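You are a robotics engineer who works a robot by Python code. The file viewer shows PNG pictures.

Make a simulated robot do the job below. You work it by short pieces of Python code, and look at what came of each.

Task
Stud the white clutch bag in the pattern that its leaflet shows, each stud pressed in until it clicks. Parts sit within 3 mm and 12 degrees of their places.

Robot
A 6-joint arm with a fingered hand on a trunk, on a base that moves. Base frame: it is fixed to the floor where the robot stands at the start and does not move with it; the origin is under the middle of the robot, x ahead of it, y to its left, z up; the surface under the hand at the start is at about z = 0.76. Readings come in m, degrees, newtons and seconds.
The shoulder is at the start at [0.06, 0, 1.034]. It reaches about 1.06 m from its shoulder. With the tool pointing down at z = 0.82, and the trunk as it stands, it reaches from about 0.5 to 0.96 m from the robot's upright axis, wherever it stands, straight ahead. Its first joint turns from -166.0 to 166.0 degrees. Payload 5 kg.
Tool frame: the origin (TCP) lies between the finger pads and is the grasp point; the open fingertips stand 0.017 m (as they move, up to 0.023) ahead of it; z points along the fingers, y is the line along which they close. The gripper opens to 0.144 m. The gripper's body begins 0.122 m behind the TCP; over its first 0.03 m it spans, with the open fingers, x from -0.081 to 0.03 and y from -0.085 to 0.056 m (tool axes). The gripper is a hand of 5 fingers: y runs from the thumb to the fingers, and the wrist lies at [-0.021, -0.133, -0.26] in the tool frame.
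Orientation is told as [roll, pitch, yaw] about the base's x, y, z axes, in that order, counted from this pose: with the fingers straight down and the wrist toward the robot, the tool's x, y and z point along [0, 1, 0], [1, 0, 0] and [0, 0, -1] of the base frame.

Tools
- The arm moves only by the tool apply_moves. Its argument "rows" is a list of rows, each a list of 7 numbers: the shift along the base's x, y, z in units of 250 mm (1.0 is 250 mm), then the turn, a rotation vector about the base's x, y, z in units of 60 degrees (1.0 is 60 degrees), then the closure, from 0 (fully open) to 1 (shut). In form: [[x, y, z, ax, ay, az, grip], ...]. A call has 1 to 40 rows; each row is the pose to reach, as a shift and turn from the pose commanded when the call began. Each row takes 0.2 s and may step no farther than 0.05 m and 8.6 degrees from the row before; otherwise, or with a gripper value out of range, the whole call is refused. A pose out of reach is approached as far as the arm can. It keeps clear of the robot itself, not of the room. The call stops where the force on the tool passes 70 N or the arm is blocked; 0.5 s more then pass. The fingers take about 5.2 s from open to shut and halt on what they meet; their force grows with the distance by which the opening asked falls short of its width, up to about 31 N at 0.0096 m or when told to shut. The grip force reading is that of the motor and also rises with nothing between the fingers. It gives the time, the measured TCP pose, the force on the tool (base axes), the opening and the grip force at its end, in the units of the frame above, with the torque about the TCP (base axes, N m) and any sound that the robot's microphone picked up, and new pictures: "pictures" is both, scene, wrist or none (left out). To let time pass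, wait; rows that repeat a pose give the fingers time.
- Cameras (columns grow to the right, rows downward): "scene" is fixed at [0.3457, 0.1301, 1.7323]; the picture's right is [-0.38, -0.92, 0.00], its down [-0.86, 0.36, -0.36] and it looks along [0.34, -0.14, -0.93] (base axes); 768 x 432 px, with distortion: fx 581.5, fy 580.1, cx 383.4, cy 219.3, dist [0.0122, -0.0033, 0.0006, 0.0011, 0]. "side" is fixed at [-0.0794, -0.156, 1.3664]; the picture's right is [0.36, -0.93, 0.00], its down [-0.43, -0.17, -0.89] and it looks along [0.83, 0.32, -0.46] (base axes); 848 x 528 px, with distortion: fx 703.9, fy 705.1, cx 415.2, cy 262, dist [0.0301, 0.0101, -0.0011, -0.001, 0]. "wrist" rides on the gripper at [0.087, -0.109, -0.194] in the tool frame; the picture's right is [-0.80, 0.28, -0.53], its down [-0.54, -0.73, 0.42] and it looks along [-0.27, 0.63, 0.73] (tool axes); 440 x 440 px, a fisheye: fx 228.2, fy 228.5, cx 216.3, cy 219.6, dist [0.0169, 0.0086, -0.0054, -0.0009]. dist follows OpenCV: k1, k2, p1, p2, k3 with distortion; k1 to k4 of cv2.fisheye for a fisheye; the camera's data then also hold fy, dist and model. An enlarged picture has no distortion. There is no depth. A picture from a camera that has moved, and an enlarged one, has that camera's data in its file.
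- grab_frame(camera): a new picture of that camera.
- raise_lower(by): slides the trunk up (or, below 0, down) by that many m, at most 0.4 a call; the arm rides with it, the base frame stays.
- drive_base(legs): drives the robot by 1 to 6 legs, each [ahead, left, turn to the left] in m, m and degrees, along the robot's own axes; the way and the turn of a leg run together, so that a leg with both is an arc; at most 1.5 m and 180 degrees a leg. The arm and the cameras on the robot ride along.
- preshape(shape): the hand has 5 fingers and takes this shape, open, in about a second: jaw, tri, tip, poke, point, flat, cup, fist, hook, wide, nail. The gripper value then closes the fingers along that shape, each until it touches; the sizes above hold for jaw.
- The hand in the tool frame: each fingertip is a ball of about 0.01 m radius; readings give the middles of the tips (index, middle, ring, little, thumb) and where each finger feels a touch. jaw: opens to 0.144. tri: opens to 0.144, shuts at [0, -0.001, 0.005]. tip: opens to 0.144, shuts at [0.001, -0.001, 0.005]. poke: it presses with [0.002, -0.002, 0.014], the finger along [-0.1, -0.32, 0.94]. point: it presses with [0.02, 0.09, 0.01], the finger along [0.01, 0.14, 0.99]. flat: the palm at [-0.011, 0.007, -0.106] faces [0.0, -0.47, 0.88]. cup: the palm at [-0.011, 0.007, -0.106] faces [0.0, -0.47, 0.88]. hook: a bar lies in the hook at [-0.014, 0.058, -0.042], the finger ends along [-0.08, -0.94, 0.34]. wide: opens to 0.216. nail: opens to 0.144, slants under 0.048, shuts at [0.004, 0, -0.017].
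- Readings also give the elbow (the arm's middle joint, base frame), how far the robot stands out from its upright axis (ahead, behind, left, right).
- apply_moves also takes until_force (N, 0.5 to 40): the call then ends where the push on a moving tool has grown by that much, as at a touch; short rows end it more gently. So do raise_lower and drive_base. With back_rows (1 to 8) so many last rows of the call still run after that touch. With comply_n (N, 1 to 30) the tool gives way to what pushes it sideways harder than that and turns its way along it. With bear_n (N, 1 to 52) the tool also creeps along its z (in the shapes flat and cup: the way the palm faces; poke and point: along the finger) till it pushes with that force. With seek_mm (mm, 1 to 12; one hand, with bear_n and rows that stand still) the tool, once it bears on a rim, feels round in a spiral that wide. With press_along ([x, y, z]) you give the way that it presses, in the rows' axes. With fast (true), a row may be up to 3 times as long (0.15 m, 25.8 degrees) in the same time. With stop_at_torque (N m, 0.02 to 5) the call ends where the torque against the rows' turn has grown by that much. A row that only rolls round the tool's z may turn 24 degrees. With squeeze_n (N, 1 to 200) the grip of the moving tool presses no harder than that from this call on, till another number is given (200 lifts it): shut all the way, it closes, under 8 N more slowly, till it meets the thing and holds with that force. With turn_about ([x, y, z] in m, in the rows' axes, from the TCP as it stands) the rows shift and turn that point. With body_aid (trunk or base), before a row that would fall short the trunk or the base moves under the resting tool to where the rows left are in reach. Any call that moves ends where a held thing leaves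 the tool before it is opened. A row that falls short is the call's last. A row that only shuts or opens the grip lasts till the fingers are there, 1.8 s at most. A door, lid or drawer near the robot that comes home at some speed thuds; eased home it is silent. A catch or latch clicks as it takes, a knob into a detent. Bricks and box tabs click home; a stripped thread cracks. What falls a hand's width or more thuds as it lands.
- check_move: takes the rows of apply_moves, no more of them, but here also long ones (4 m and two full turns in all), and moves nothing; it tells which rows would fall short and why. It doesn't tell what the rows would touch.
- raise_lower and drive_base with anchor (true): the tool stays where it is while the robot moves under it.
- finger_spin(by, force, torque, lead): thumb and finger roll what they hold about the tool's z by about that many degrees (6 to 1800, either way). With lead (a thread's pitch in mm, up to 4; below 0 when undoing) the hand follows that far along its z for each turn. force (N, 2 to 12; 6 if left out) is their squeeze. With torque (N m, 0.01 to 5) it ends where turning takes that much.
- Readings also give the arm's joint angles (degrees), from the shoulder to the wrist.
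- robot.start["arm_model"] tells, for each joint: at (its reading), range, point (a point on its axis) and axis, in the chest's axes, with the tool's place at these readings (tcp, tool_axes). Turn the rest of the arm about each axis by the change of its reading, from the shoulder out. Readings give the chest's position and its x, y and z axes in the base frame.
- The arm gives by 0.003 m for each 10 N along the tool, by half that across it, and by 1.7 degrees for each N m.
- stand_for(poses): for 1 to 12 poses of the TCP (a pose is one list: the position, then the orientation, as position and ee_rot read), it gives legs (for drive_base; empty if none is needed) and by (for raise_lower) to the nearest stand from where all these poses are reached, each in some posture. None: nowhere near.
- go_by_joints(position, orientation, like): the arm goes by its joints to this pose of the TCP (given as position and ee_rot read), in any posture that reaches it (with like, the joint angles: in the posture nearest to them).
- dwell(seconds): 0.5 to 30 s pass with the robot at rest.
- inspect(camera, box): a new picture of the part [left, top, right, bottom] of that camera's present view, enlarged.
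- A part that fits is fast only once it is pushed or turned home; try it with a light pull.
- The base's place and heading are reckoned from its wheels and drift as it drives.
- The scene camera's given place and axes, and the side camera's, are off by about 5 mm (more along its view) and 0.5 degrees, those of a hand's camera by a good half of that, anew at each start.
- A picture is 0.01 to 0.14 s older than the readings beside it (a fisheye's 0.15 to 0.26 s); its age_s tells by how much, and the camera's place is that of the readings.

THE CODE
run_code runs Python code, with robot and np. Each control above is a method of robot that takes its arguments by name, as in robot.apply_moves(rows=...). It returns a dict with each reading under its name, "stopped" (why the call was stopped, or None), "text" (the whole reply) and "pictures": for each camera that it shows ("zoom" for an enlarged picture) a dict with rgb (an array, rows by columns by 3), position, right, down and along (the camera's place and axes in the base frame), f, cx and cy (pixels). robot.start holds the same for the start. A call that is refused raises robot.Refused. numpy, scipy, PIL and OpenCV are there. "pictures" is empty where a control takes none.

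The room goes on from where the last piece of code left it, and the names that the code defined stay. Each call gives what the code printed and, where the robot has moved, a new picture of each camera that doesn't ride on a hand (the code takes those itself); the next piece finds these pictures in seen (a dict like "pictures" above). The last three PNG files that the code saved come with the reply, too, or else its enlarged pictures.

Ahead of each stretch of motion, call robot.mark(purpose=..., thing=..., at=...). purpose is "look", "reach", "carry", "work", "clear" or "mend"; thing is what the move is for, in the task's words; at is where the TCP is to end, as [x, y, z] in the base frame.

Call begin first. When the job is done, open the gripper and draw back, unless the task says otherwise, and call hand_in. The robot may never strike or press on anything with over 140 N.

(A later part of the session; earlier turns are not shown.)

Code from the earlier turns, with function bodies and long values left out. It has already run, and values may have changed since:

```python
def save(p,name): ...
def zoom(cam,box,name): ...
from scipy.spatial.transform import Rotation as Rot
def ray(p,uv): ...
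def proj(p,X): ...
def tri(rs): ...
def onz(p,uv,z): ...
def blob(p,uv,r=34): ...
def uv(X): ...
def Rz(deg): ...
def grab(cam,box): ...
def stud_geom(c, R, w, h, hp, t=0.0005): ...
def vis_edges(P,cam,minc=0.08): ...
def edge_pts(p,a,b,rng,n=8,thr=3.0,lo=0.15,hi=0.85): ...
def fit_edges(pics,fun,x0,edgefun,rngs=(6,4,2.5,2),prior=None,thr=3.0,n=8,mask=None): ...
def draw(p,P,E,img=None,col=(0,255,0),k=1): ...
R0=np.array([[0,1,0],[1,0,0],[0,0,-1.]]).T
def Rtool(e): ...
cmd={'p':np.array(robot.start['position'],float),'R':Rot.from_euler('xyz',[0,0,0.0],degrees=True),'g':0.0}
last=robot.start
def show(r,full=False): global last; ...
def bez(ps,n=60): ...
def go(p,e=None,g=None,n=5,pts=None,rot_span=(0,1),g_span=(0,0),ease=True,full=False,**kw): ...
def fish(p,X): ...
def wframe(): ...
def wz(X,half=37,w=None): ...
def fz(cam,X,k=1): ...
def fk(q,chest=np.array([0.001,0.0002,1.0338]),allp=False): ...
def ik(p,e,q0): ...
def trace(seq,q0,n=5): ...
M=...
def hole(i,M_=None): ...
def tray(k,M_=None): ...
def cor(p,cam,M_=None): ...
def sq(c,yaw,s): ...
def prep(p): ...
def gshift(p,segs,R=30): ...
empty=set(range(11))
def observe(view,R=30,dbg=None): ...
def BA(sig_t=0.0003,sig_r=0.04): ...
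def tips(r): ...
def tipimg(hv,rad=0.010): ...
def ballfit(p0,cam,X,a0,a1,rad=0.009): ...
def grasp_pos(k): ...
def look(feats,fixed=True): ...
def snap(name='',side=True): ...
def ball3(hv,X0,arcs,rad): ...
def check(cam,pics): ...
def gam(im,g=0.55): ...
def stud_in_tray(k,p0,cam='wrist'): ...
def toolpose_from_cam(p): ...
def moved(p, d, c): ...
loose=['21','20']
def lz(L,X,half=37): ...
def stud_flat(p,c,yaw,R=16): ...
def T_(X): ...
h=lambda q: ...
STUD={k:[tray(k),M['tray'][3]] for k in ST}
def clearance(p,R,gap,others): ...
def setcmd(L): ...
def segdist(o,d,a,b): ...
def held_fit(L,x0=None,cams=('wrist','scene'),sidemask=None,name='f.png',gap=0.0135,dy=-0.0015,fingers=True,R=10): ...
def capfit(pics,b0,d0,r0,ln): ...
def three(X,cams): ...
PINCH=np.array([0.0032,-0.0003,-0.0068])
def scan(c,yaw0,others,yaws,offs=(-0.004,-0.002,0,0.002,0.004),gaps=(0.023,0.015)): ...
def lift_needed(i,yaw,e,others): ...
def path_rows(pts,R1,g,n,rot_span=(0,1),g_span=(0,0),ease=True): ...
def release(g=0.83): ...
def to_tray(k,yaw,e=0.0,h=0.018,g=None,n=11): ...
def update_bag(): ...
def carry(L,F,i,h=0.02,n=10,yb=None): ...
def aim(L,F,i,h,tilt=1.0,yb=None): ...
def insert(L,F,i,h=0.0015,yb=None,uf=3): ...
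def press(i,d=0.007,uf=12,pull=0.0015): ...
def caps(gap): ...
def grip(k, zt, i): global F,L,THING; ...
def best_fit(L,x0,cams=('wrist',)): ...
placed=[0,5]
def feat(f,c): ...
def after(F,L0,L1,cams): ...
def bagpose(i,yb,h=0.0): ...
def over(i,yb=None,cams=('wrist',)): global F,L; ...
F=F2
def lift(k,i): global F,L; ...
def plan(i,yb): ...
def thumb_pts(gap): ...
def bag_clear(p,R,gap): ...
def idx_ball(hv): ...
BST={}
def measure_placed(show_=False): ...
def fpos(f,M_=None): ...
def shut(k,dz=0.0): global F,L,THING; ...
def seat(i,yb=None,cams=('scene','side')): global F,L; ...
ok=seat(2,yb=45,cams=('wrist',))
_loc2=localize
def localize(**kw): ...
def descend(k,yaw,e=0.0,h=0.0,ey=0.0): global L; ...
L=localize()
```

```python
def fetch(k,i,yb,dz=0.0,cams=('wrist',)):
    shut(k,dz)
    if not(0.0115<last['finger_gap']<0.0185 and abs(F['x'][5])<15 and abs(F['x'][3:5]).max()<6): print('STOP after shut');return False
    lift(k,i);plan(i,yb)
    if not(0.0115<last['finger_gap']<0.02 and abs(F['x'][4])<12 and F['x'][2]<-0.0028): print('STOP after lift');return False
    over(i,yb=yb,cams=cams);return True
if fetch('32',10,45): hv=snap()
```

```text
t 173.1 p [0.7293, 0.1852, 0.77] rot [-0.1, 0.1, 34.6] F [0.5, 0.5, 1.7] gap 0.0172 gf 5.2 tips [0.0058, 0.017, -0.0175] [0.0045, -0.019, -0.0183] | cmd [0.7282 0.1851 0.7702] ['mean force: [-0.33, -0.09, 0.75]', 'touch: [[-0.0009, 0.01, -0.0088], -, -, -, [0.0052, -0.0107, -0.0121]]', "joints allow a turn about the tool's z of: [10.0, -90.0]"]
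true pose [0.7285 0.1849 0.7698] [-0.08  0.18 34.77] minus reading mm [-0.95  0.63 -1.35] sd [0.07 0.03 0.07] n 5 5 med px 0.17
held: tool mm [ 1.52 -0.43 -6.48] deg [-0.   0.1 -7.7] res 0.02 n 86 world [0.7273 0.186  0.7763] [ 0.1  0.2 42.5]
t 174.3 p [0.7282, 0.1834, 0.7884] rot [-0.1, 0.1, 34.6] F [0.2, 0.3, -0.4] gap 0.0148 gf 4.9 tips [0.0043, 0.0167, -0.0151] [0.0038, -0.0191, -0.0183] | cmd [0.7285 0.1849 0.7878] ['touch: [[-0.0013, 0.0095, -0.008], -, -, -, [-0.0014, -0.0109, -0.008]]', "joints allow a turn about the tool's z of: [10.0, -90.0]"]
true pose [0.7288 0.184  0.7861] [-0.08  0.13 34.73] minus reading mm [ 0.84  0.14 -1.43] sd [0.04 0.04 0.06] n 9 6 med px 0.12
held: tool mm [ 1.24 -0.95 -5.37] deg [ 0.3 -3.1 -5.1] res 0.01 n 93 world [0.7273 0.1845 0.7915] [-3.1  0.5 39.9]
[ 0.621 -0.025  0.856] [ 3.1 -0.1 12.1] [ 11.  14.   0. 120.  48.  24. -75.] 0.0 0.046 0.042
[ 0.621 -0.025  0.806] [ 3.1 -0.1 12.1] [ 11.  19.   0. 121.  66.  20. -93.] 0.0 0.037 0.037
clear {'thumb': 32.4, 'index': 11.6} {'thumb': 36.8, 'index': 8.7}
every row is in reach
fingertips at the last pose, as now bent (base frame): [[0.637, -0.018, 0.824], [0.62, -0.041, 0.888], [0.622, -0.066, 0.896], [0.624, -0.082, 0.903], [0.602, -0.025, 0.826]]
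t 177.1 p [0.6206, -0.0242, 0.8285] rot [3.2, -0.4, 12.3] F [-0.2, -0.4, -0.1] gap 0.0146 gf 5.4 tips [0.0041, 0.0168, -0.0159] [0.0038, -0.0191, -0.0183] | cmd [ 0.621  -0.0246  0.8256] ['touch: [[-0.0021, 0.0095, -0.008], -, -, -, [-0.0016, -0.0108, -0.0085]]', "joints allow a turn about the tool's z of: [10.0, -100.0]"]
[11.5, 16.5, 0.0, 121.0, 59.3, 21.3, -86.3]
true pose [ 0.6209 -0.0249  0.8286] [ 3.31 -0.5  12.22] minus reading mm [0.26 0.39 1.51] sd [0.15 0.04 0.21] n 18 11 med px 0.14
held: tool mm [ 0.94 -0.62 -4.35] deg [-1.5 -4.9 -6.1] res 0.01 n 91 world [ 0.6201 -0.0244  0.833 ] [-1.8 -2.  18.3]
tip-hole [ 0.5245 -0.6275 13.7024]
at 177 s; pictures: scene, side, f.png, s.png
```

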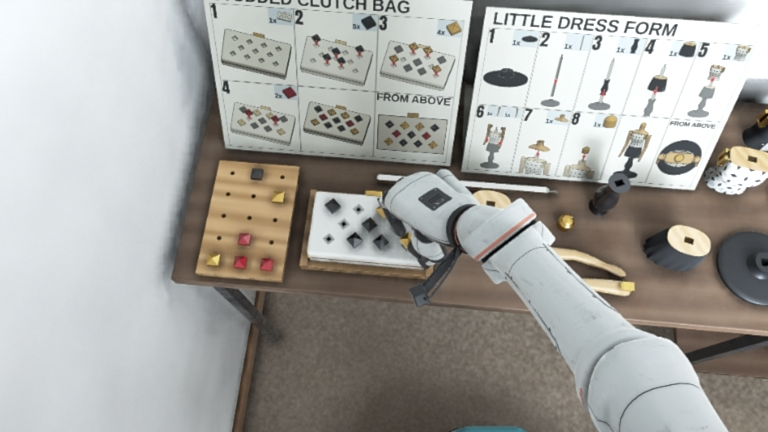

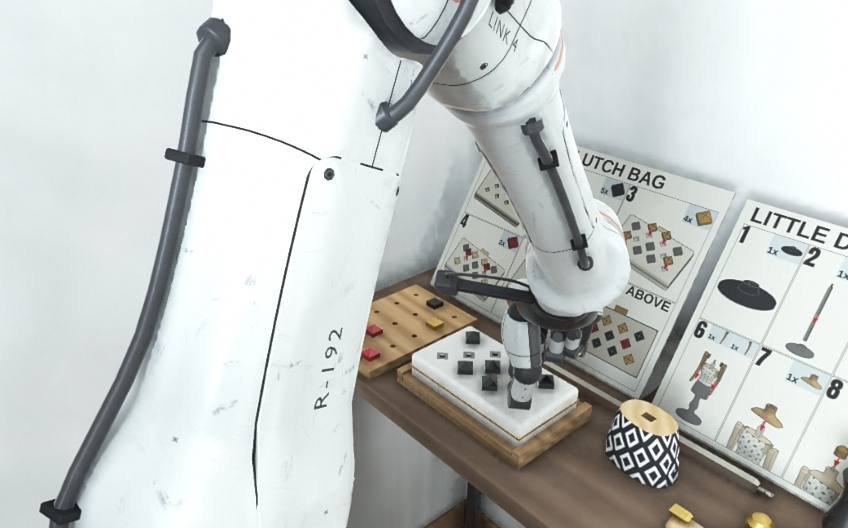

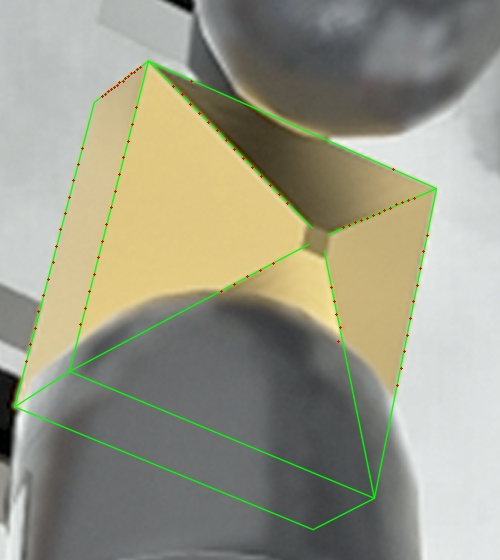

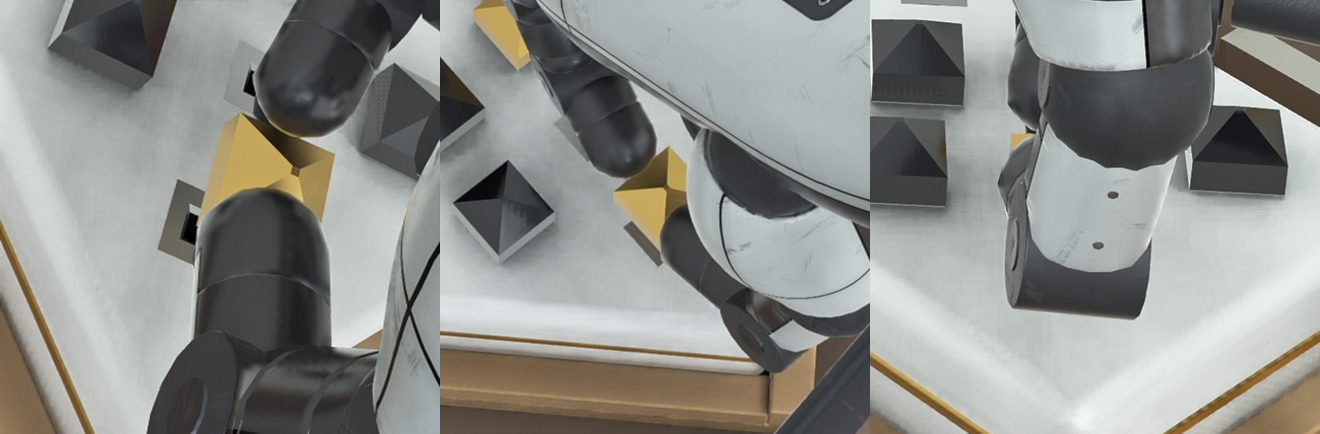

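```python
_press=press
def press(i,d=0.007,uf=12,pull=0.0): return _press(i,d,uf,pull+0.0005)
ok=seat(10,yb=45,cams=('wrist',))
```

```text
t 178.9 p [0.6205, -0.025, 0.8092] rot [4.6, 1.7, 11.2] F [-0.9, -0.3, 2.7] gap 0.0146 gf 5.0 tips [0.0059, 0.0161, -0.0165] [0.0042, -0.0193, -0.0182] | cmd [ 0.6205 -0.0244  0.8086] ['touch: [[-0.0014, 0.0103, -0.0075], -, -, -, [-0.0001, -0.0126, -0.0082]]', "joints allow a turn about the tool's z of: [10.0, -100.0]"]
true pose [ 0.6207 -0.0237  0.8092] [ 4.67  1.67 11.15] minus reading mm [0.07 1.02 0.09] sd [0.15 0.04 0.19] n 14 10 med px 0.11
held: tool mm [ 1.05 -1.27 -4.97] deg [-1.9 -5.9 -6.3] res 0.01 n 91 world [ 0.6194 -0.0233  0.8143] [-1.2 -0.4 17.4]
[-0.4739  0.6297  3.282 ]
t 180.1 p [0.6215, -0.0245, 0.8064] rot [4.5, 1.5, 11.1] F [-1.7, 0.1, 14.5] gap 0.0171 gf 5.0 tips [0.0051, 0.016, -0.0167] [0.003, -0.0206, -0.0187] | cmd [ 0.6207 -0.0237  0.8017] ['touch: [[-0.0013, 0.0076, -0.0092], -, -, -, [0.0018, -0.0118, -0.0099]]', "joints allow a turn about the tool's z of: [10.0, -100.0]", 'heard: snap']
t 181.1 p [0.6208, -0.0242, 0.8062] rot [4.6, 1.6, 11.2] F [-1.7, -0.4, 1.4] gap 0.0144 gf 4.8 tips [0.0042, 0.0163, -0.0167] [0.003, -0.0193, -0.0179] | cmd [ 0.6207 -0.0237  0.8088] ['touch: [[-0.0014, 0.0092, -0.0079], -, -, -, [0.0013, -0.0126, -0.0099]]', "joints allow a turn about the tool's z of: [10.0, -100.0]"]
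CLICK
true pose [ 0.6204 -0.0241  0.8068] [ 4.6   1.65 11.24] minus reading mm [-0.03 -0.54 -1.67] sd [0.15 0.03 0.2 ] n 14 10 med px 0.12
held: tool mm [ 0.91 -0.92 -5.29] deg [-1.5 -4.8 -6.2] res 0.01 n 94 world [ 0.6196 -0.0238  0.8122] [-0.1 -0.1 17.4]
[-0.3354  0.1464  1.1873]
at 181 s; pictures: scene, side, f.png
```

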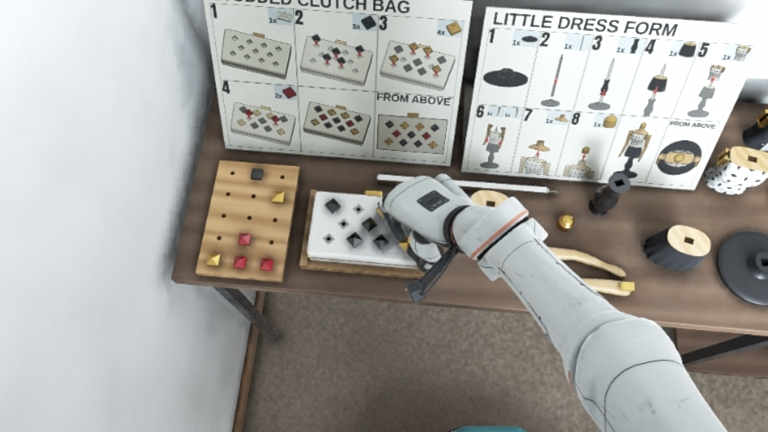

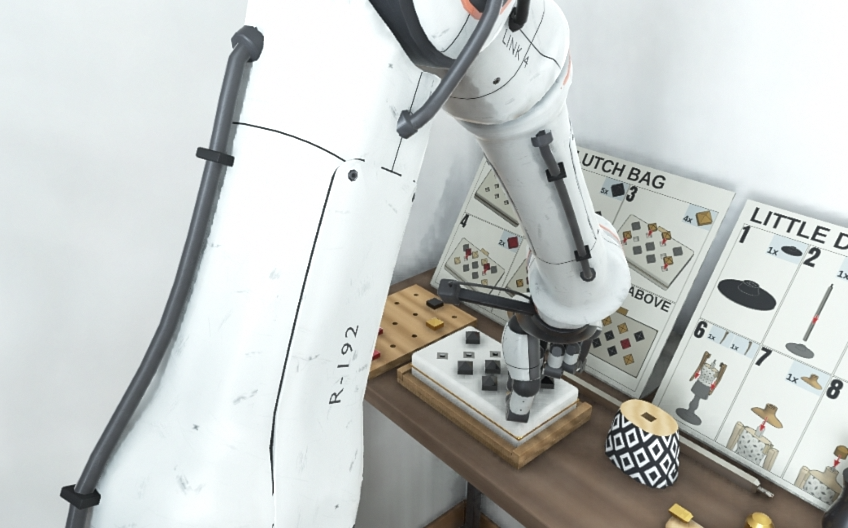

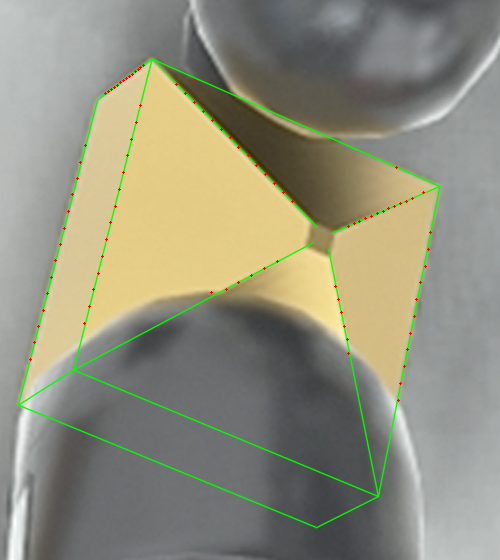

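```python
go(cmd['p']+[0,0,0.0018],n=1)
release()
r=to_tray('40',37,e=-0.003,h=0.02)
update_bag();measure_placed();L=localize()
loose.append('41')
r=descend('40',37,-0.003,0.0015);hv=snap()
```

```text
t 181.6 p [0.6212, -0.0236, 0.8083] rot [4.7, 1.7, 11.1] F [-0.6, -1.3, -0.5] gap 0.0135 gf 5.5 tips [0.0056, 0.0157, -0.0159] [0.0038, -0.0192, -0.017] | cmd [ 0.6207 -0.0237  0.8106] ['touch: [[-0.0014, 0.009, -0.008], -, -, -, [0.0008, -0.0118, -0.0084]]', "joints allow a turn about the tool's z of: [10.0, -100.0]"]
t 182.9 p [0.6208, -0.024, 0.8084] rot [4.6, 1.6, 11.2] F [0.1, 0.9, 0.1] gap 0.0251 gf 0.1 tips [0.0035, 0.0227, -0.0164] [0.0032, -0.0236, -0.0178] | cmd [ 0.6207 -0.0237  0.8106] ['mean force: [0.03, -0.11, -0.38]', "joints allow a turn about the tool's z of: [10.0, -100.0]"]
t 186.7 p [0.7331, 0.2863, 0.7856] rot [-0.2, 0.0, 37.1] F [-0.2, 0.8, -0.3] gap 0.0252 gf 0.0 tips [0.0035, 0.0227, -0.0164] [0.0032, -0.0236, -0.0178] | cmd [0.7327 0.2867 0.7885] ["joints allow a turn about the tool's z of: [0.0, -70.0]"]
bag moved mm [0.55 0.29] deg -0.01 n 11 med res mm 0.01
0 cams 2 off mm [ 0.01 -0.01  0.66] turn 1.4 0.23
5 cams 2 off mm [-0.03 -0.03  0.67] turn 0.0 0.25
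9 cams 2 off mm [-0.03 -0.02  0.62] turn 0.1 0.24
3 cams 2 off mm [0.06 0.06 0.56] turn -0.5 0.24
8 cams 2 off mm [-0.05 -0.    0.66] turn 0.7 0.23
2 cams 2 off mm [0.11 0.08 0.54] turn -0.6 0.22
10 cams 2 off mm [0.04 0.05 0.55] turn 0.2 0.23
true pose [0.7323 0.2876 0.7855] [-0.08  0.16 37.15] minus reading mm [-1.15  2.02 -1.4 ] sd [0.34 0.32 0.86] n 2 2 med px 0.01
stud [  0.7325   0.2866 -27.7921] off mm [ 0.12 -0.01] res 0.22
in tool mm [-0.9 -0.4 10.2] z 0.786
t 188.2 p [0.7346, 0.2862, 0.7713] rot [-0.1, 0.1, 37.1] F [0.4, 0.0, -0.3] gap 0.0252 gf 0.0 tips [0.0035, 0.0227, -0.0164] [0.0032, -0.0236, -0.0178] | cmd [0.7329 0.2866 0.77  ] ["joints allow a turn about the tool's z of: [0.0, -70.0]"]
true pose [0.7332 0.2855 0.7714] [-0.04  0.13 37.2 ] minus reading mm [-1.7   0.87 -0.46] sd [0.36 0.31 0.74] n 2 2 med px 0.03
stud in tool mm [ 1.3  0.1 -3.8] nail height 3.1 bag (97.1, 84.4)
at 188 s; pictures: scene, side, s.png
```

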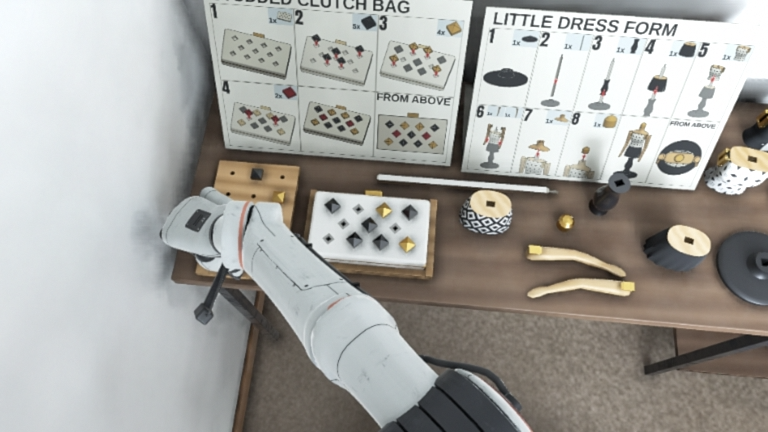

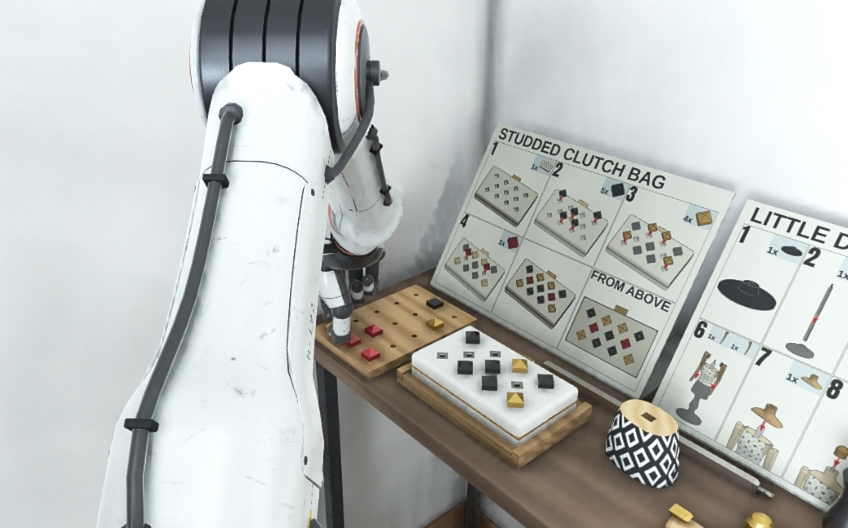

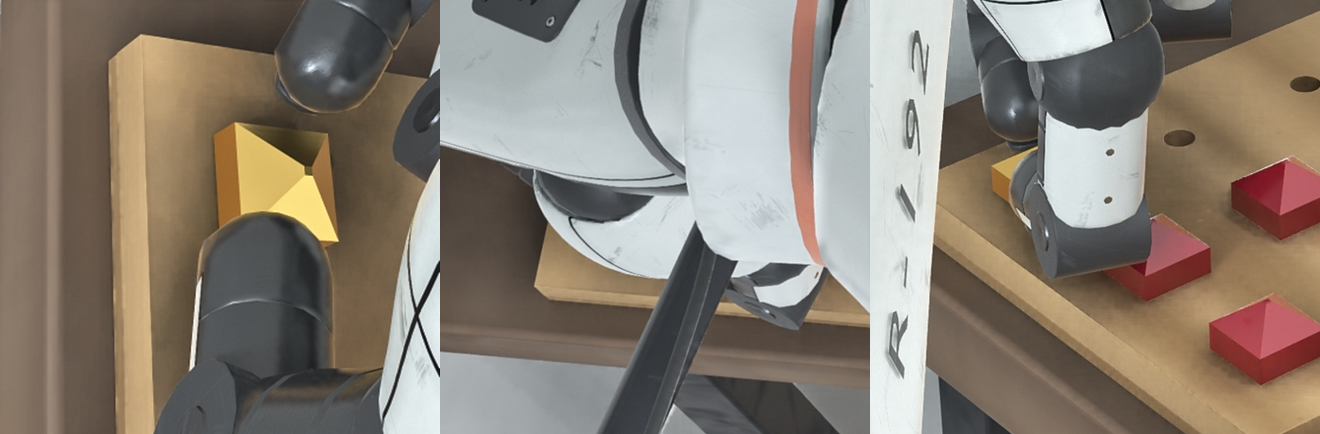

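```python
if fetch('40',7,135,dz=-0.0015): hv=snap()
```

```text
t 189.5 p [0.735, 0.2859, 0.7693] rot [-0.2, 0.0, 37.1] F [0.3, -0.5, 1.1] gap 0.0164 gf 5.3 tips [0.004, 0.0172, -0.0163] [0.0036, -0.0197, -0.0184] | cmd [0.7332 0.2855 0.7699] ['touch: [[-0.0007, 0.0104, -0.0086], -, -, -, [0.0052, -0.0119, -0.0121]]', "joints allow a turn about the tool's z of: [0.0, -70.0]"]
true pose [0.7333 0.2854 0.7697] [ 0.06  0.13 37.17] minus reading mm [-1.13 -0.15 -0.33] sd [0.35 0.3  0.72] n 2 2 med px 0.01
held: tool mm [ 1.17 -0.23 -6.81] deg [ -0.1  -0.1 -11.4] res 0.02 n 93 world [0.7324 0.2862 0.7765] [-0.   0.1 48.6]
t 190.6 p [0.7334, 0.2857, 0.7869] rot [-0.1, 0.0, 37.1] F [-0.9, -1.2, 0.5] gap 0.0129 gf 4.8 tips [0.004, 0.0162, -0.0161] [0.0034, -0.019, -0.0176] | cmd [0.7333 0.2854 0.7877] ['touch: [[-0.0012, 0.0091, -0.0075], -, -, -, [-0.001, -0.0117, -0.0088]]', "joints allow a turn about the tool's z of: [0.0, -70.0]"]
true pose [0.7319 0.2848 0.7856] [-0.02  0.17 37.15] minus reading mm [-1.87  0.02 -1.31] sd [0.34 0.31 0.85] n 2 2 med px 0.02
held: tool mm [ 0.83 -0.65 -4.26] deg [-1.  -5.  -5.6] res 0.04 n 95 world [0.7309 0.2851 0.7899] [-5.1 -0.6 42.8]
[0.682 0.094 0.857] [  5.    1.3 101.7] [   2.   50.    0.   62.    3.  101. -141.] 0.0 0.079 0.055
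[0.682 0.094 0.807] [  5.    1.3 101.7] [   2.   53.    0.   63.    5.   95. -142.] 0.0 0.081 0.079
clear {'thumb': 8.9, 'index': 36.0} {'thumb': 8.2, 'index': 40.7}
every row is in reach
fingertips at the last pose, as now bent (base frame): [[0.678, 0.11, 0.824], [0.703, 0.096, 0.888], [0.728, 0.098, 0.896], [0.744, 0.1, 0.903], [0.686, 0.076, 0.827]]
t 194.0 p [0.6849, 0.093, 0.8297] rot [4.9, 1.1, 101.1] F [-0.2, 0.5, -0.4] gap 0.0129 gf 5.0 tips [0.004, 0.0162, -0.0161] [0.0041, -0.0187, -0.0176] | cmd [0.6822 0.0937 0.8267] ['touch: [[-0.0012, 0.0085, -0.0083], -, -, -, [-0.0012, -0.0106, -0.0075]]', "joints allow a turn about the tool's z of: [80.0, -20.0]"]
[2.0, 51.4, 0.0, 63.0, 4.6, 97.4, -141.3]
true pose [0.6848 0.0932 0.8296] [  4.76   1.14 101.18] minus reading mm [-0.08 -0.79  1.  ] sd [0.07 0.06 0.24] n 10 7 med px 0.14
held: tool mm [ 1.13 -0.66 -4.47] deg [-2.5 -5.4 -5.4] res 0.03 n 89 world [0.6842 0.0925 0.8341] [ -0.7  -1.6 106.5]
tip-hole [ 2.3168 -0.3681 14.8346]
at 194 s; pictures: scene, side, f.png, s.png
```

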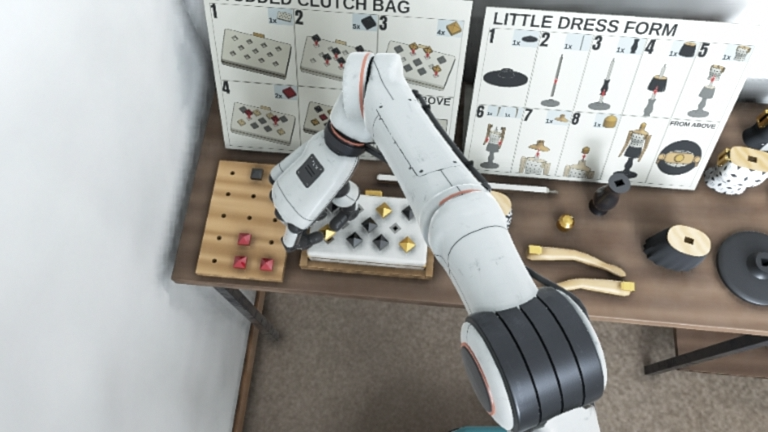

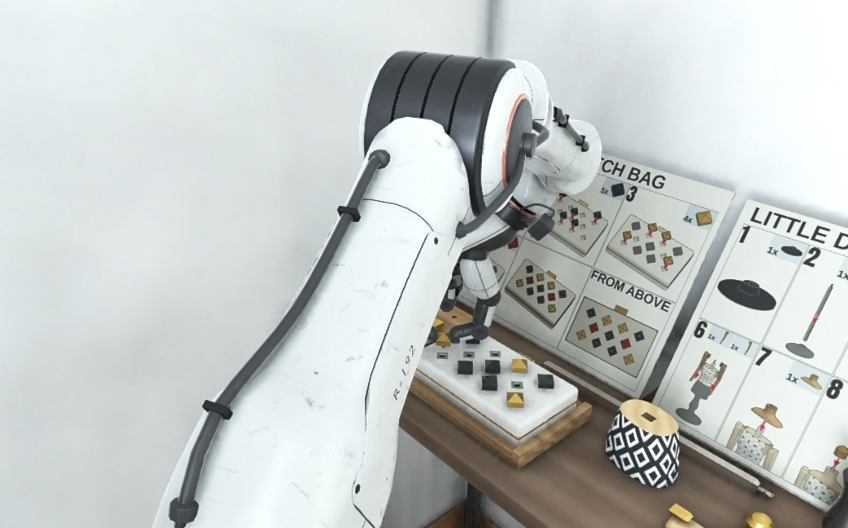

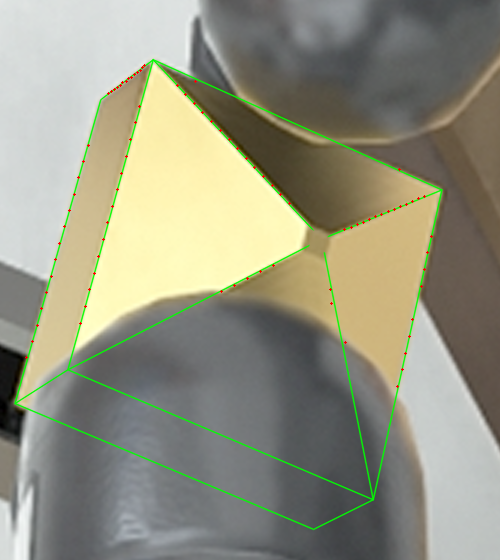

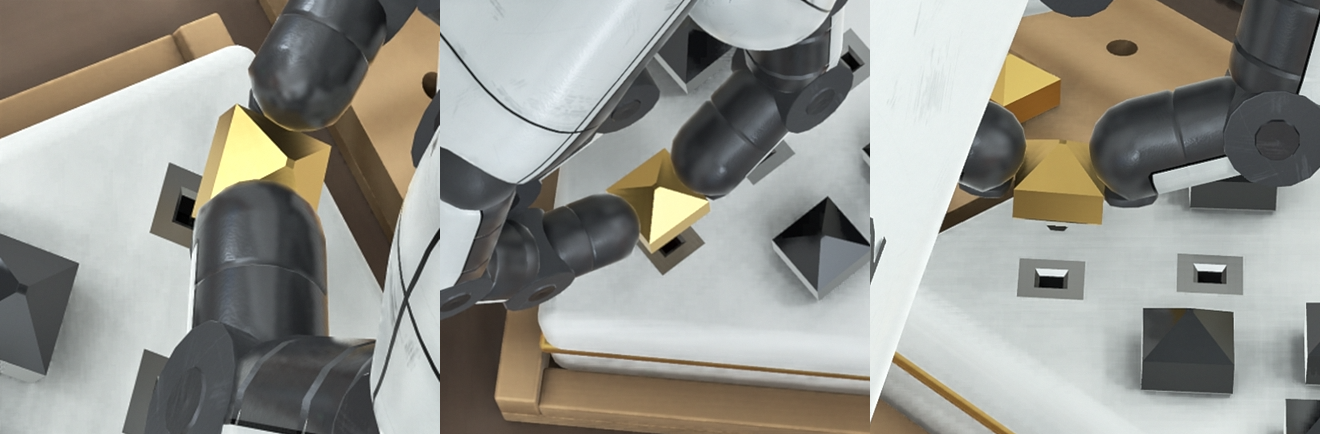

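```python
F=held_fit(L,F['x'],cams=('scene','side'),R=4);print('tip-hole',(F['c']+F['R']@[0,0,-0.0083]-hole(7))*1000)
GRIP_EX=(L,F)
bi=np.array([0.004,0.0165,-0.016]);bt=np.array([0.003,-0.019,-0.0175])
a=capfit(three(L['p']+L['R']@bt,('scene','side')),bt,[-0.004,-0.028,-0.007],0.011,0.014)
ok=seat(7,yb=135)
```

```text
held: tool mm [ 0.85 -0.51 -2.62] deg [-2.6 -5.2 -5.2] res 0.24 n 232 world [0.6843 0.0926 0.8323] [ -0.5  -1.6 106.3]
tip-hole [ 2.392  -0.2305 12.972 ]
[  3.1 -18.4 -17.3] slopes [-0.125 -0.344] r 10.966983385223337 0.41448392388793187
t 196.0 p [0.6829, 0.0939, 0.8093] rot [5.0, 2.8, 102.4] F [-0.7, -0.3, 0.5] gap 0.013 gf 5.0 tips [0.004, 0.0162, -0.0161] [0.0041, -0.0187, -0.0176] | cmd [0.6824 0.0936 0.8103] ['touch: [[-0.0003, 0.0093, -0.0084], -, -, -, [-0.0016, -0.0111, -0.0073]]', "joints allow a turn about the tool's z of: [80.0, -20.0]"]
true pose [0.6826 0.0938 0.8095] [  5.12   2.79 102.51] minus reading mm [ 2.01 -0.42 -0.17] sd [0.07 0.03 0.25] n 8 7 med px 0.14
held: tool mm [ 1.24 -0.56 -3.45] deg [-2.5 -5.4 -5. ] res 0.25 n 234 world [0.6818 0.0932 0.813 ] [ -0.1   0.1 107.4]
[-0.0837  0.1166  2.0339]
t 197.2 p [0.6813, 0.0947, 0.8065] rot [5.1, 2.6, 102.4] F [-1.2, -0.7, 7.3] gap 0.0145 gf 5.2 tips [0.0049, 0.0164, -0.0161] [0.0043, -0.0197, -0.0175] | cmd [0.6826 0.0938 0.8032] ['touch: [[-0.0012, 0.0094, -0.0083], -, -, -, [-0.0014, -0.0122, -0.0074]]', "joints allow a turn about the tool's z of: [80.0, -20.0]", 'heard: snap']
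t 198.0 p [0.6818, 0.0938, 0.8066] rot [5.2, 2.8, 102.4] F [0.3, 0.4, -2.4] gap 0.0134 gf 5.0 tips [0.0041, 0.0157, -0.0154] [0.0038, -0.019, -0.0179] | cmd [0.6826 0.0938 0.81  ] ['touch: [[-0.001, 0.0088, -0.0077], -, -, -, [-0.0012, -0.0107, -0.0069]]', "joints allow a turn about the tool's z of: [80.0, -20.0]"]
CLICK
true pose [0.6824 0.0935 0.8076] [  5.12   2.76 102.48] minus reading mm [ 1.19 -1.17  0.53] sd [0.06 0.04 0.21] n 8 7 med px 0.14
held: tool mm [ 1.41 -0.41 -3.92] deg [-2.2 -5.5 -5. ] res 0.24 n 232 world [0.6814 0.0931 0.8116] [ -0.3   0.4 107.4]
[-0.4515 -0.0181  0.6249]
at 198 s; pictures: scene, side, f.png
```

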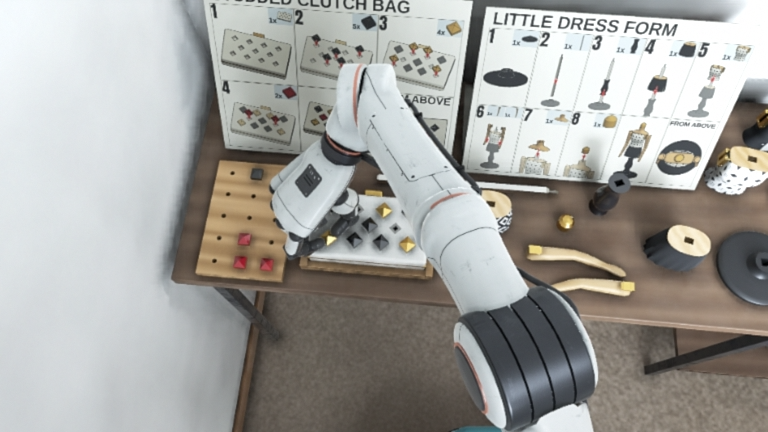

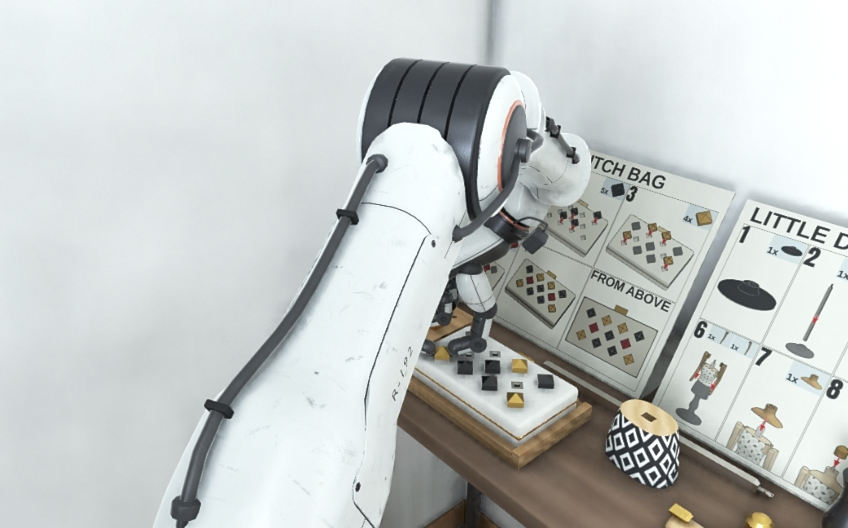

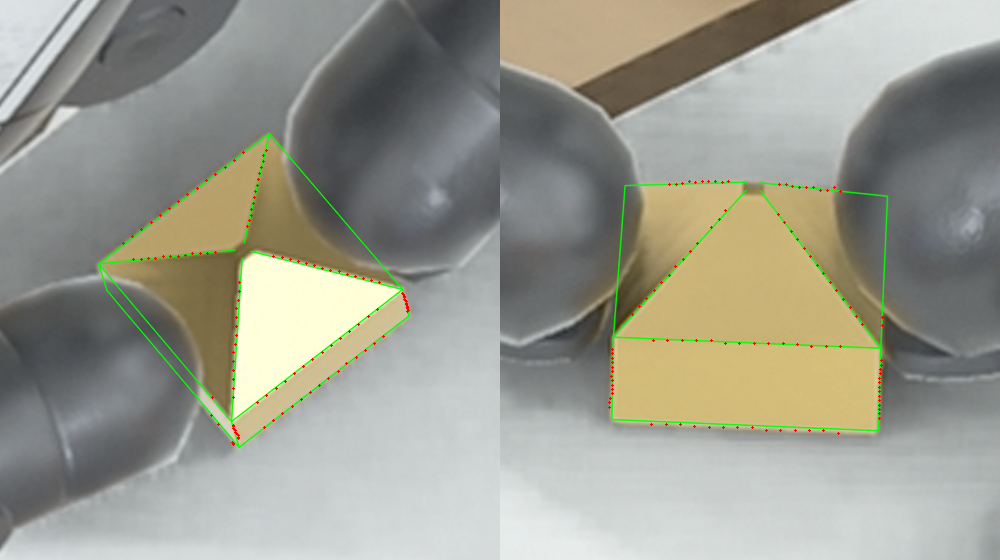

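```python
def need(i,x,yb,gap=0.0145):
    oth=[(hole(j)+[0,0,0.0006],M['bag'][3]+135) for j in range(11) if j not in (4,6)]
    Rs=Rot.from_rotvec(np.radians(x[3:])).as_matrix()@R0.T  # stud in tool
    R=Rz(M['bag'][3]+yb)@Rs.T;out={}
    for h in np.arange(0,0.015,0.0002):
        for k_,v in clearance(hole(i)+[0,0,h]-R@np.array(x[:3]),R,gap,oth).items():
            if v>=0 and k_ not in out: out[k_]=round(float(h*1000),1)
        if len(out)==2: break
    return out['thumb'],out['index']
for yb in (135,45):
  for sk in (-5,-6.4):
    print(yb,sk,[(sx,need(4,[sx/1000,-0.0005,-0.0034,-1.5,-5.5-0.5*(sx-1),sk],yb)) for sx in (-3,-1,1,3,5)])
release()
r=to_tray('12',52,e=-0.003,h=0.047)
update_bag();L=localize();print('bag',bag_clear(L['p'],L['R'],0.0245))
r=descend('12',52,-0.003,0.0018,ey=-0.001);hv=snap()
```

```text
135 -5 [(-3, (2.6, 8.2)), (-1, (4.0, 7.4)), (1, (5.4, 6.4)), (3, (6.4, 5.6)), (5, (7.2, 4.8))]
135 -6.4 [(-3, (2.2, 8.0)), (-1, (3.6, 7.0)), (1, (5.0, 6.2)), (3, (6.2, 5.2)), (5, (7.0, 4.6))]
45 -5 [(-3, (6.0, 7.2)), (-1, (6.0, 8.4)), (1, (5.8, 9.0)), (3, (5.0, 9.2)), (5, (4.4, 9.2))]
45 -6.4 [(-3, (6.0, 7.8)), (-1, (6.0, 8.6)), (1, (6.0, 9.2)), (3, (5.4, 9.2)), (5, (4.8, 9.0))]
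t 199.6 p [0.6822, 0.096, 0.8104] rot [5.2, 2.7, 102.4] F [-0.2, 0.5, 0.0] gap 0.025 gf 0.1 tips [0.0024, 0.0227, -0.0147] [0.0027, -0.0246, -0.018] | cmd [0.6826 0.0938 0.81  ] ['mean force: [-0.07, -0.02, -0.68]', "joints allow a turn about the tool's z of: [80.0, -20.0]"]
t 202.6 p [0.8015, 0.1462, 0.8142] rot [0.5, -0.1, 51.9] F [-0.1, 0.8, 0.6] gap 0.025 gf 0.0 tips [0.0024, 0.0227, -0.0147] [0.0027, -0.0246, -0.018] | cmd [0.8018 0.1469 0.8155] ["joints allow a turn about the tool's z of: [30.0, -40.0]"]
bag moved mm [-0.29  0.05] deg 0.13 n 7 med res mm 0.02
true pose [0.8001 0.1474 0.816 ] [ 0.29 -0.07 51.77] minus reading mm [-1.1   0.4   0.75] sd [0.08 0.09 0.3 ] n 3 3 med px 0.1
bag (21.8, 47.2)
stud [  0.8012   0.1467 -27.662 ] off mm [-0.22 -0.08] res 0.22
in tool mm [-1.5  0.1 40.7] z 0.8151
t 204.9 p [0.8021, 0.1481, 0.7698] rot [0.0, 0.0, 51.8] F [-0.1, -0.5, -0.2] gap 0.025 gf 0.0 tips [0.0024, 0.0227, -0.0147] [0.0027, -0.0246, -0.018] | cmd [0.8022 0.1476 0.7703] ["joints allow a turn about the tool's z of: [30.0, -30.0]"]
true pose [0.8033 0.1476 0.77  ] [ 0.04 -0.1  51.89] minus reading mm [-0.85 -1.37  0.45] sd [0.09 0.13 0.37] n 2 2 med px 0.01
stud in tool mm [ 1.1 -2.  -5.2] nail height 1.4 bag (3.0, 2.3)
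at 205 s; pictures: scene, side, s.png
```

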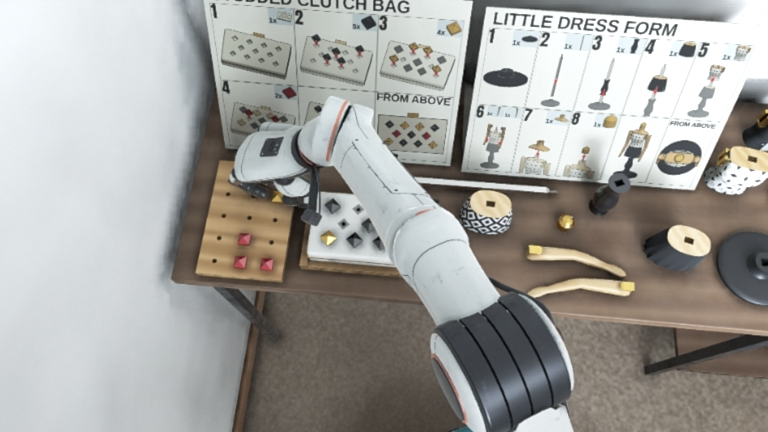

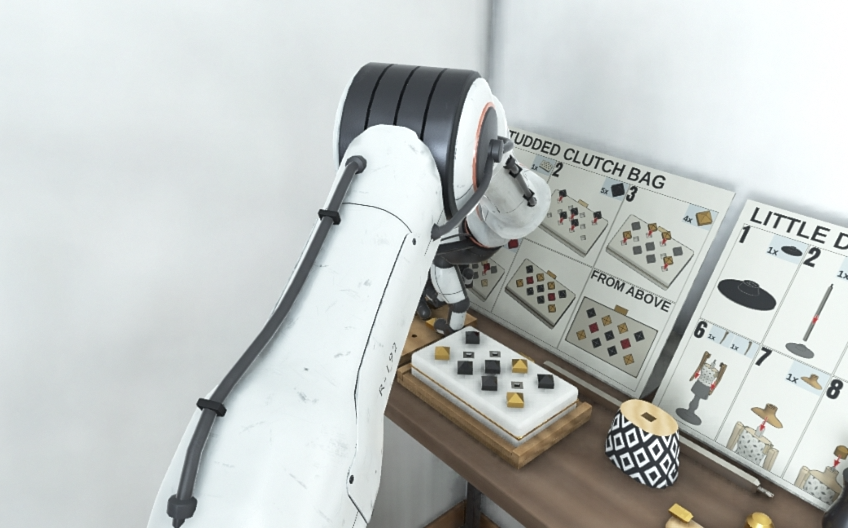

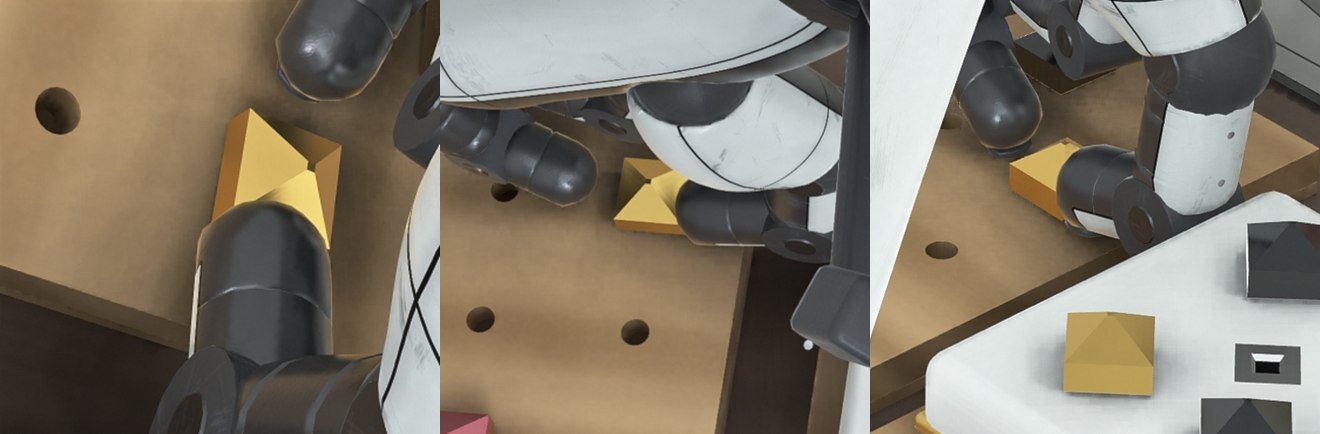

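```python
if fetch('12',1,135):
    F=held_fit(L,F['x'],cams=('scene','side'),R=4,name='f2.png');print('tip-hole',(F['c']+F['R']@[0,0,-0.0083]-hole(1))*1000)
```

```text
t 206.3 p [0.8033, 0.1488, 0.7712] rot [-0.1, -0.1, 51.8] F [0.4, -0.5, 1.4] gap 0.0124 gf 5.2 tips [0.0033, 0.0159, -0.0149] [0.0023, -0.0198, -0.0176] | cmd [0.8033 0.1476 0.77  ] ['mean force: [-0.08, -0.09, 0.75]', 'touch: [[0.0001, 0.0075, -0.0091], -, -, -, [0.0029, -0.0126, -0.0113]]', "joints allow a turn about the tool's z of: [30.0, -30.0]"]
true pose [0.8028 0.148  0.7705] [-0.12 -0.2  51.94] minus reading mm [ 1.12 -0.11 -1.11] sd [0.09 0.18 0.49] n 2 2 med px 0.01
held: tool mm [ 0.92 -1.19 -5.76] deg [ 0.1 -0.1 -4.7] res 0.01 n 87 world [0.8014 0.1476 0.7762] [-0.2 -0.1 56.7]
t 207.5 p [0.8033, 0.1472, 0.7876] rot [-0.1, 0.0, 51.8] F [0.5, 0.0, 0.1] gap 0.0123 gf 4.6 tips [0.0042, 0.0152, -0.0146] [0.0023, -0.0198, -0.0176] | cmd [0.8028 0.148  0.7885] ['touch: [[-0.0013, 0.0081, -0.0081], -, -, -, [0.0001, -0.0121, -0.0081]]', "joints allow a turn about the tool's z of: [30.0, -30.0]"]
true pose [0.8023 0.1474 0.7863] [-0.13 -0.18 51.91] minus reading mm [-0.42 -1.14 -2.56] sd [0.05 0.1  0.27] n 3 3 med px 0.03
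held: tool mm [ 0.76 -1.17 -4.7 ] deg [-2.7 -3.6 -5.8] res 0.01 n 90 world [0.801  0.1469 0.791 ] [-3.9 -2.6 57.8]
[0.713 0.028 0.856] [  3.5   2.8 101.7] [   7.   55.    0.   51.   -3.  107. -146.] 0.0 0.064 0.064
[0.713 0.028 0.806] [  3.5   2.8 101.7] [   7.   58.    0.   53.   -0.  102. -146.] 0.0 0.067 0.064
clear {'thumb': 8.7, 'index': 7.9} {'thumb': 7.8, 'index': 7.9}
every row is in reach
fingertips at the last pose, as now bent (base frame): [[0.707, 0.044, 0.822], [0.73, 0.033, 0.887], [0.754, 0.035, 0.897], [0.77, 0.038, 0.904], [0.715, 0.01, 0.827]]
t 210.7 p [0.7129, 0.0276, 0.8291] rot [3.7, 3.2, 101.9] F [0.0, 0.0, 0.4] gap 0.0122 gf 4.8 tips [0.0034, 0.0148, -0.0162] [0.0027, -0.0197, -0.0169] | cmd [0.7127 0.0284 0.8262] ['touch: [[-0.0004, 0.008, -0.0082], -, -, -, [0.0005, -0.0118, -0.0079]]', "joints allow a turn about the tool's z of: [80.0, -20.0]"]
[6.4, 56.8, 0.0, 52.7, -1.7, 104.1, -146.2]
true pose [0.7138 0.0275 0.8291] [  3.81   3.13 102.06] minus reading mm [ 1.09 -1.8   1.  ] sd [0.06 0.07 0.24] n 8 7 med px 0.15
held: tool mm [ 1.03 -1.31 -4.56] deg [-3.9 -3.9 -4.2] res 0.07 n 88 world [0.7133 0.0263 0.8338] [ -0.   -0.9 106.1]
tip-hole [ 0.9061 -0.9103 14.4924]
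held: tool mm [ 0.73 -0.93 -3.87] deg [-3.7 -4.  -4.2] res 0.25 n 227 world [0.7135 0.0267 0.8331] [ -0.1  -0.7 106.2]
tip-hole [ 1.1071 -0.5411 13.7589]
at 211 s; pictures: scene, side, f.png, f2.png
```

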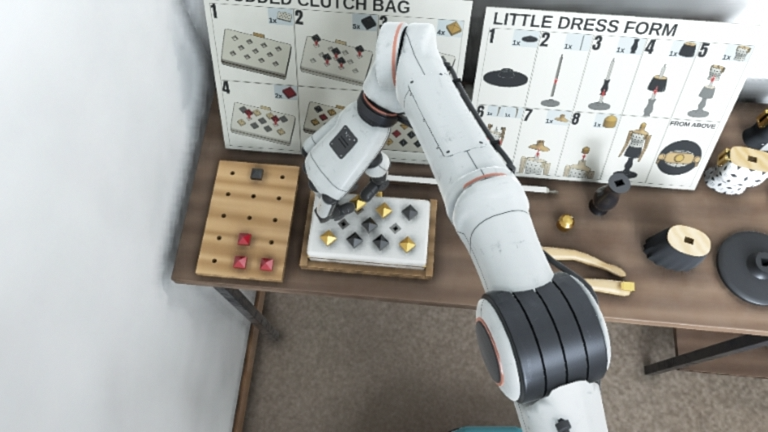

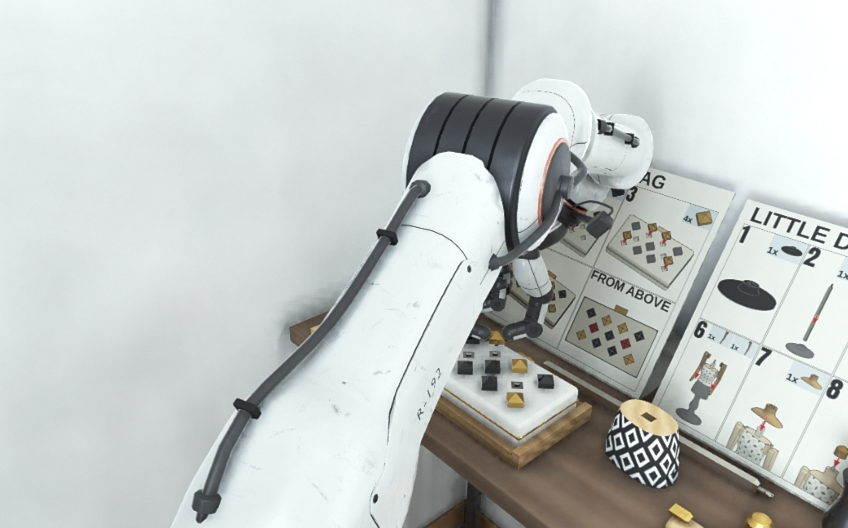

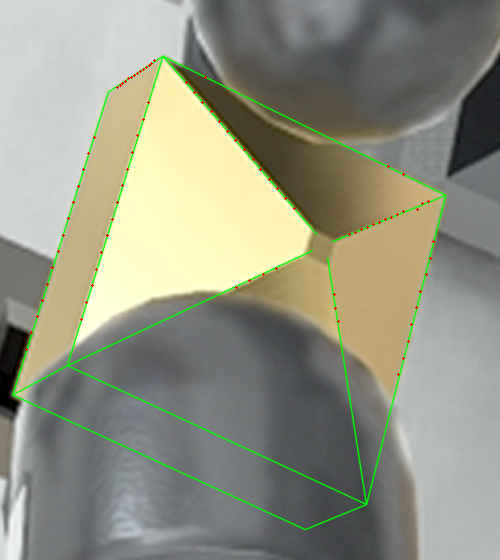

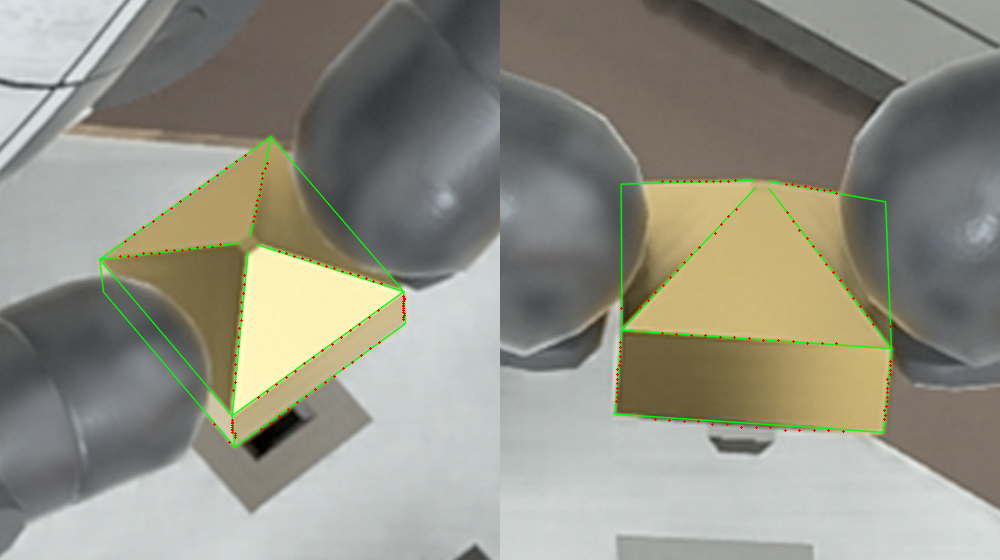

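```python
ok=seat(1,yb=135)
```

```text
t 212.6 p [0.7105, 0.0305, 0.809] rot [3.8, 3.8, 103.0] F [0.2, -1.3, 1.2] gap 0.0123 gf 5.3 tips [0.0051, 0.0144, -0.016] [0.0027, -0.0197, -0.0169] | cmd [0.7127 0.0281 0.809 ] ['touch: [[-0.0007, 0.0078, -0.0077], -, -, -, [0.0015, -0.0129, -0.0082]]', "joints allow a turn about the tool's z of: [80.0, -20.0]"]
true pose [0.7127 0.0289 0.8084] [  3.81   3.84 102.95] minus reading mm [ 0.34 -0.94 -0.91] sd [0.03 0.09 0.23] n 7 7 med px 0.16
held: tool mm [ 0.84 -1.04 -4.26] deg [-4.1 -4.  -4.4] res 0.24 n 224 world [0.7124 0.028  0.8128] [ -0.   -0.4 107.2]
[-0.0226  0.7034  1.8253]
t 213.8 p [0.7116, 0.0299, 0.8074] rot [3.6, 3.7, 102.8] F [0.2, -1.3, 10.2] gap 0.0135 gf 4.9 tips [0.0051, 0.0144, -0.016] [0.0046, -0.0209, -0.0176] | cmd [0.7127 0.0289 0.8024] ['touch: [[-0.0008, 0.0078, -0.0083], -, -, -, [0.001, -0.0129, -0.0093]]', "joints allow a turn about the tool's z of: [80.0, -20.0]", 'heard: snap']
t 214.7 p [0.7115, 0.0293, 0.8071] rot [3.8, 3.8, 102.9] F [1.6, -1.2, -0.6] gap 0.0119 gf 5.1 tips [0.0051, 0.0144, -0.016] [0.0022, -0.02, -0.0169] | cmd [0.7127 0.0289 0.8089] ['touch: [[-0.0011, 0.0063, -0.0077], -, -, -, [0.0, -0.0133, -0.008]]', "joints allow a turn about the tool's z of: [80.0, -20.0]"]
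CLICK
true pose [0.7124 0.0287 0.8071] [  3.95   3.86 103.  ] minus reading mm [ 1.96 -1.49 -1.33] sd [0.03 0.08 0.22] n 7 7 med px 0.12
held: tool mm [ 0.68 -1.16 -4.39] deg [-3.7 -4.3 -4.3] res 0.25 n 229 world [0.7122 0.0278 0.8116] [ -0.2   0.1 107.1]
[-0.1401  0.4133  0.6501]
at 215 s; pictures: scene, side, f.png
```

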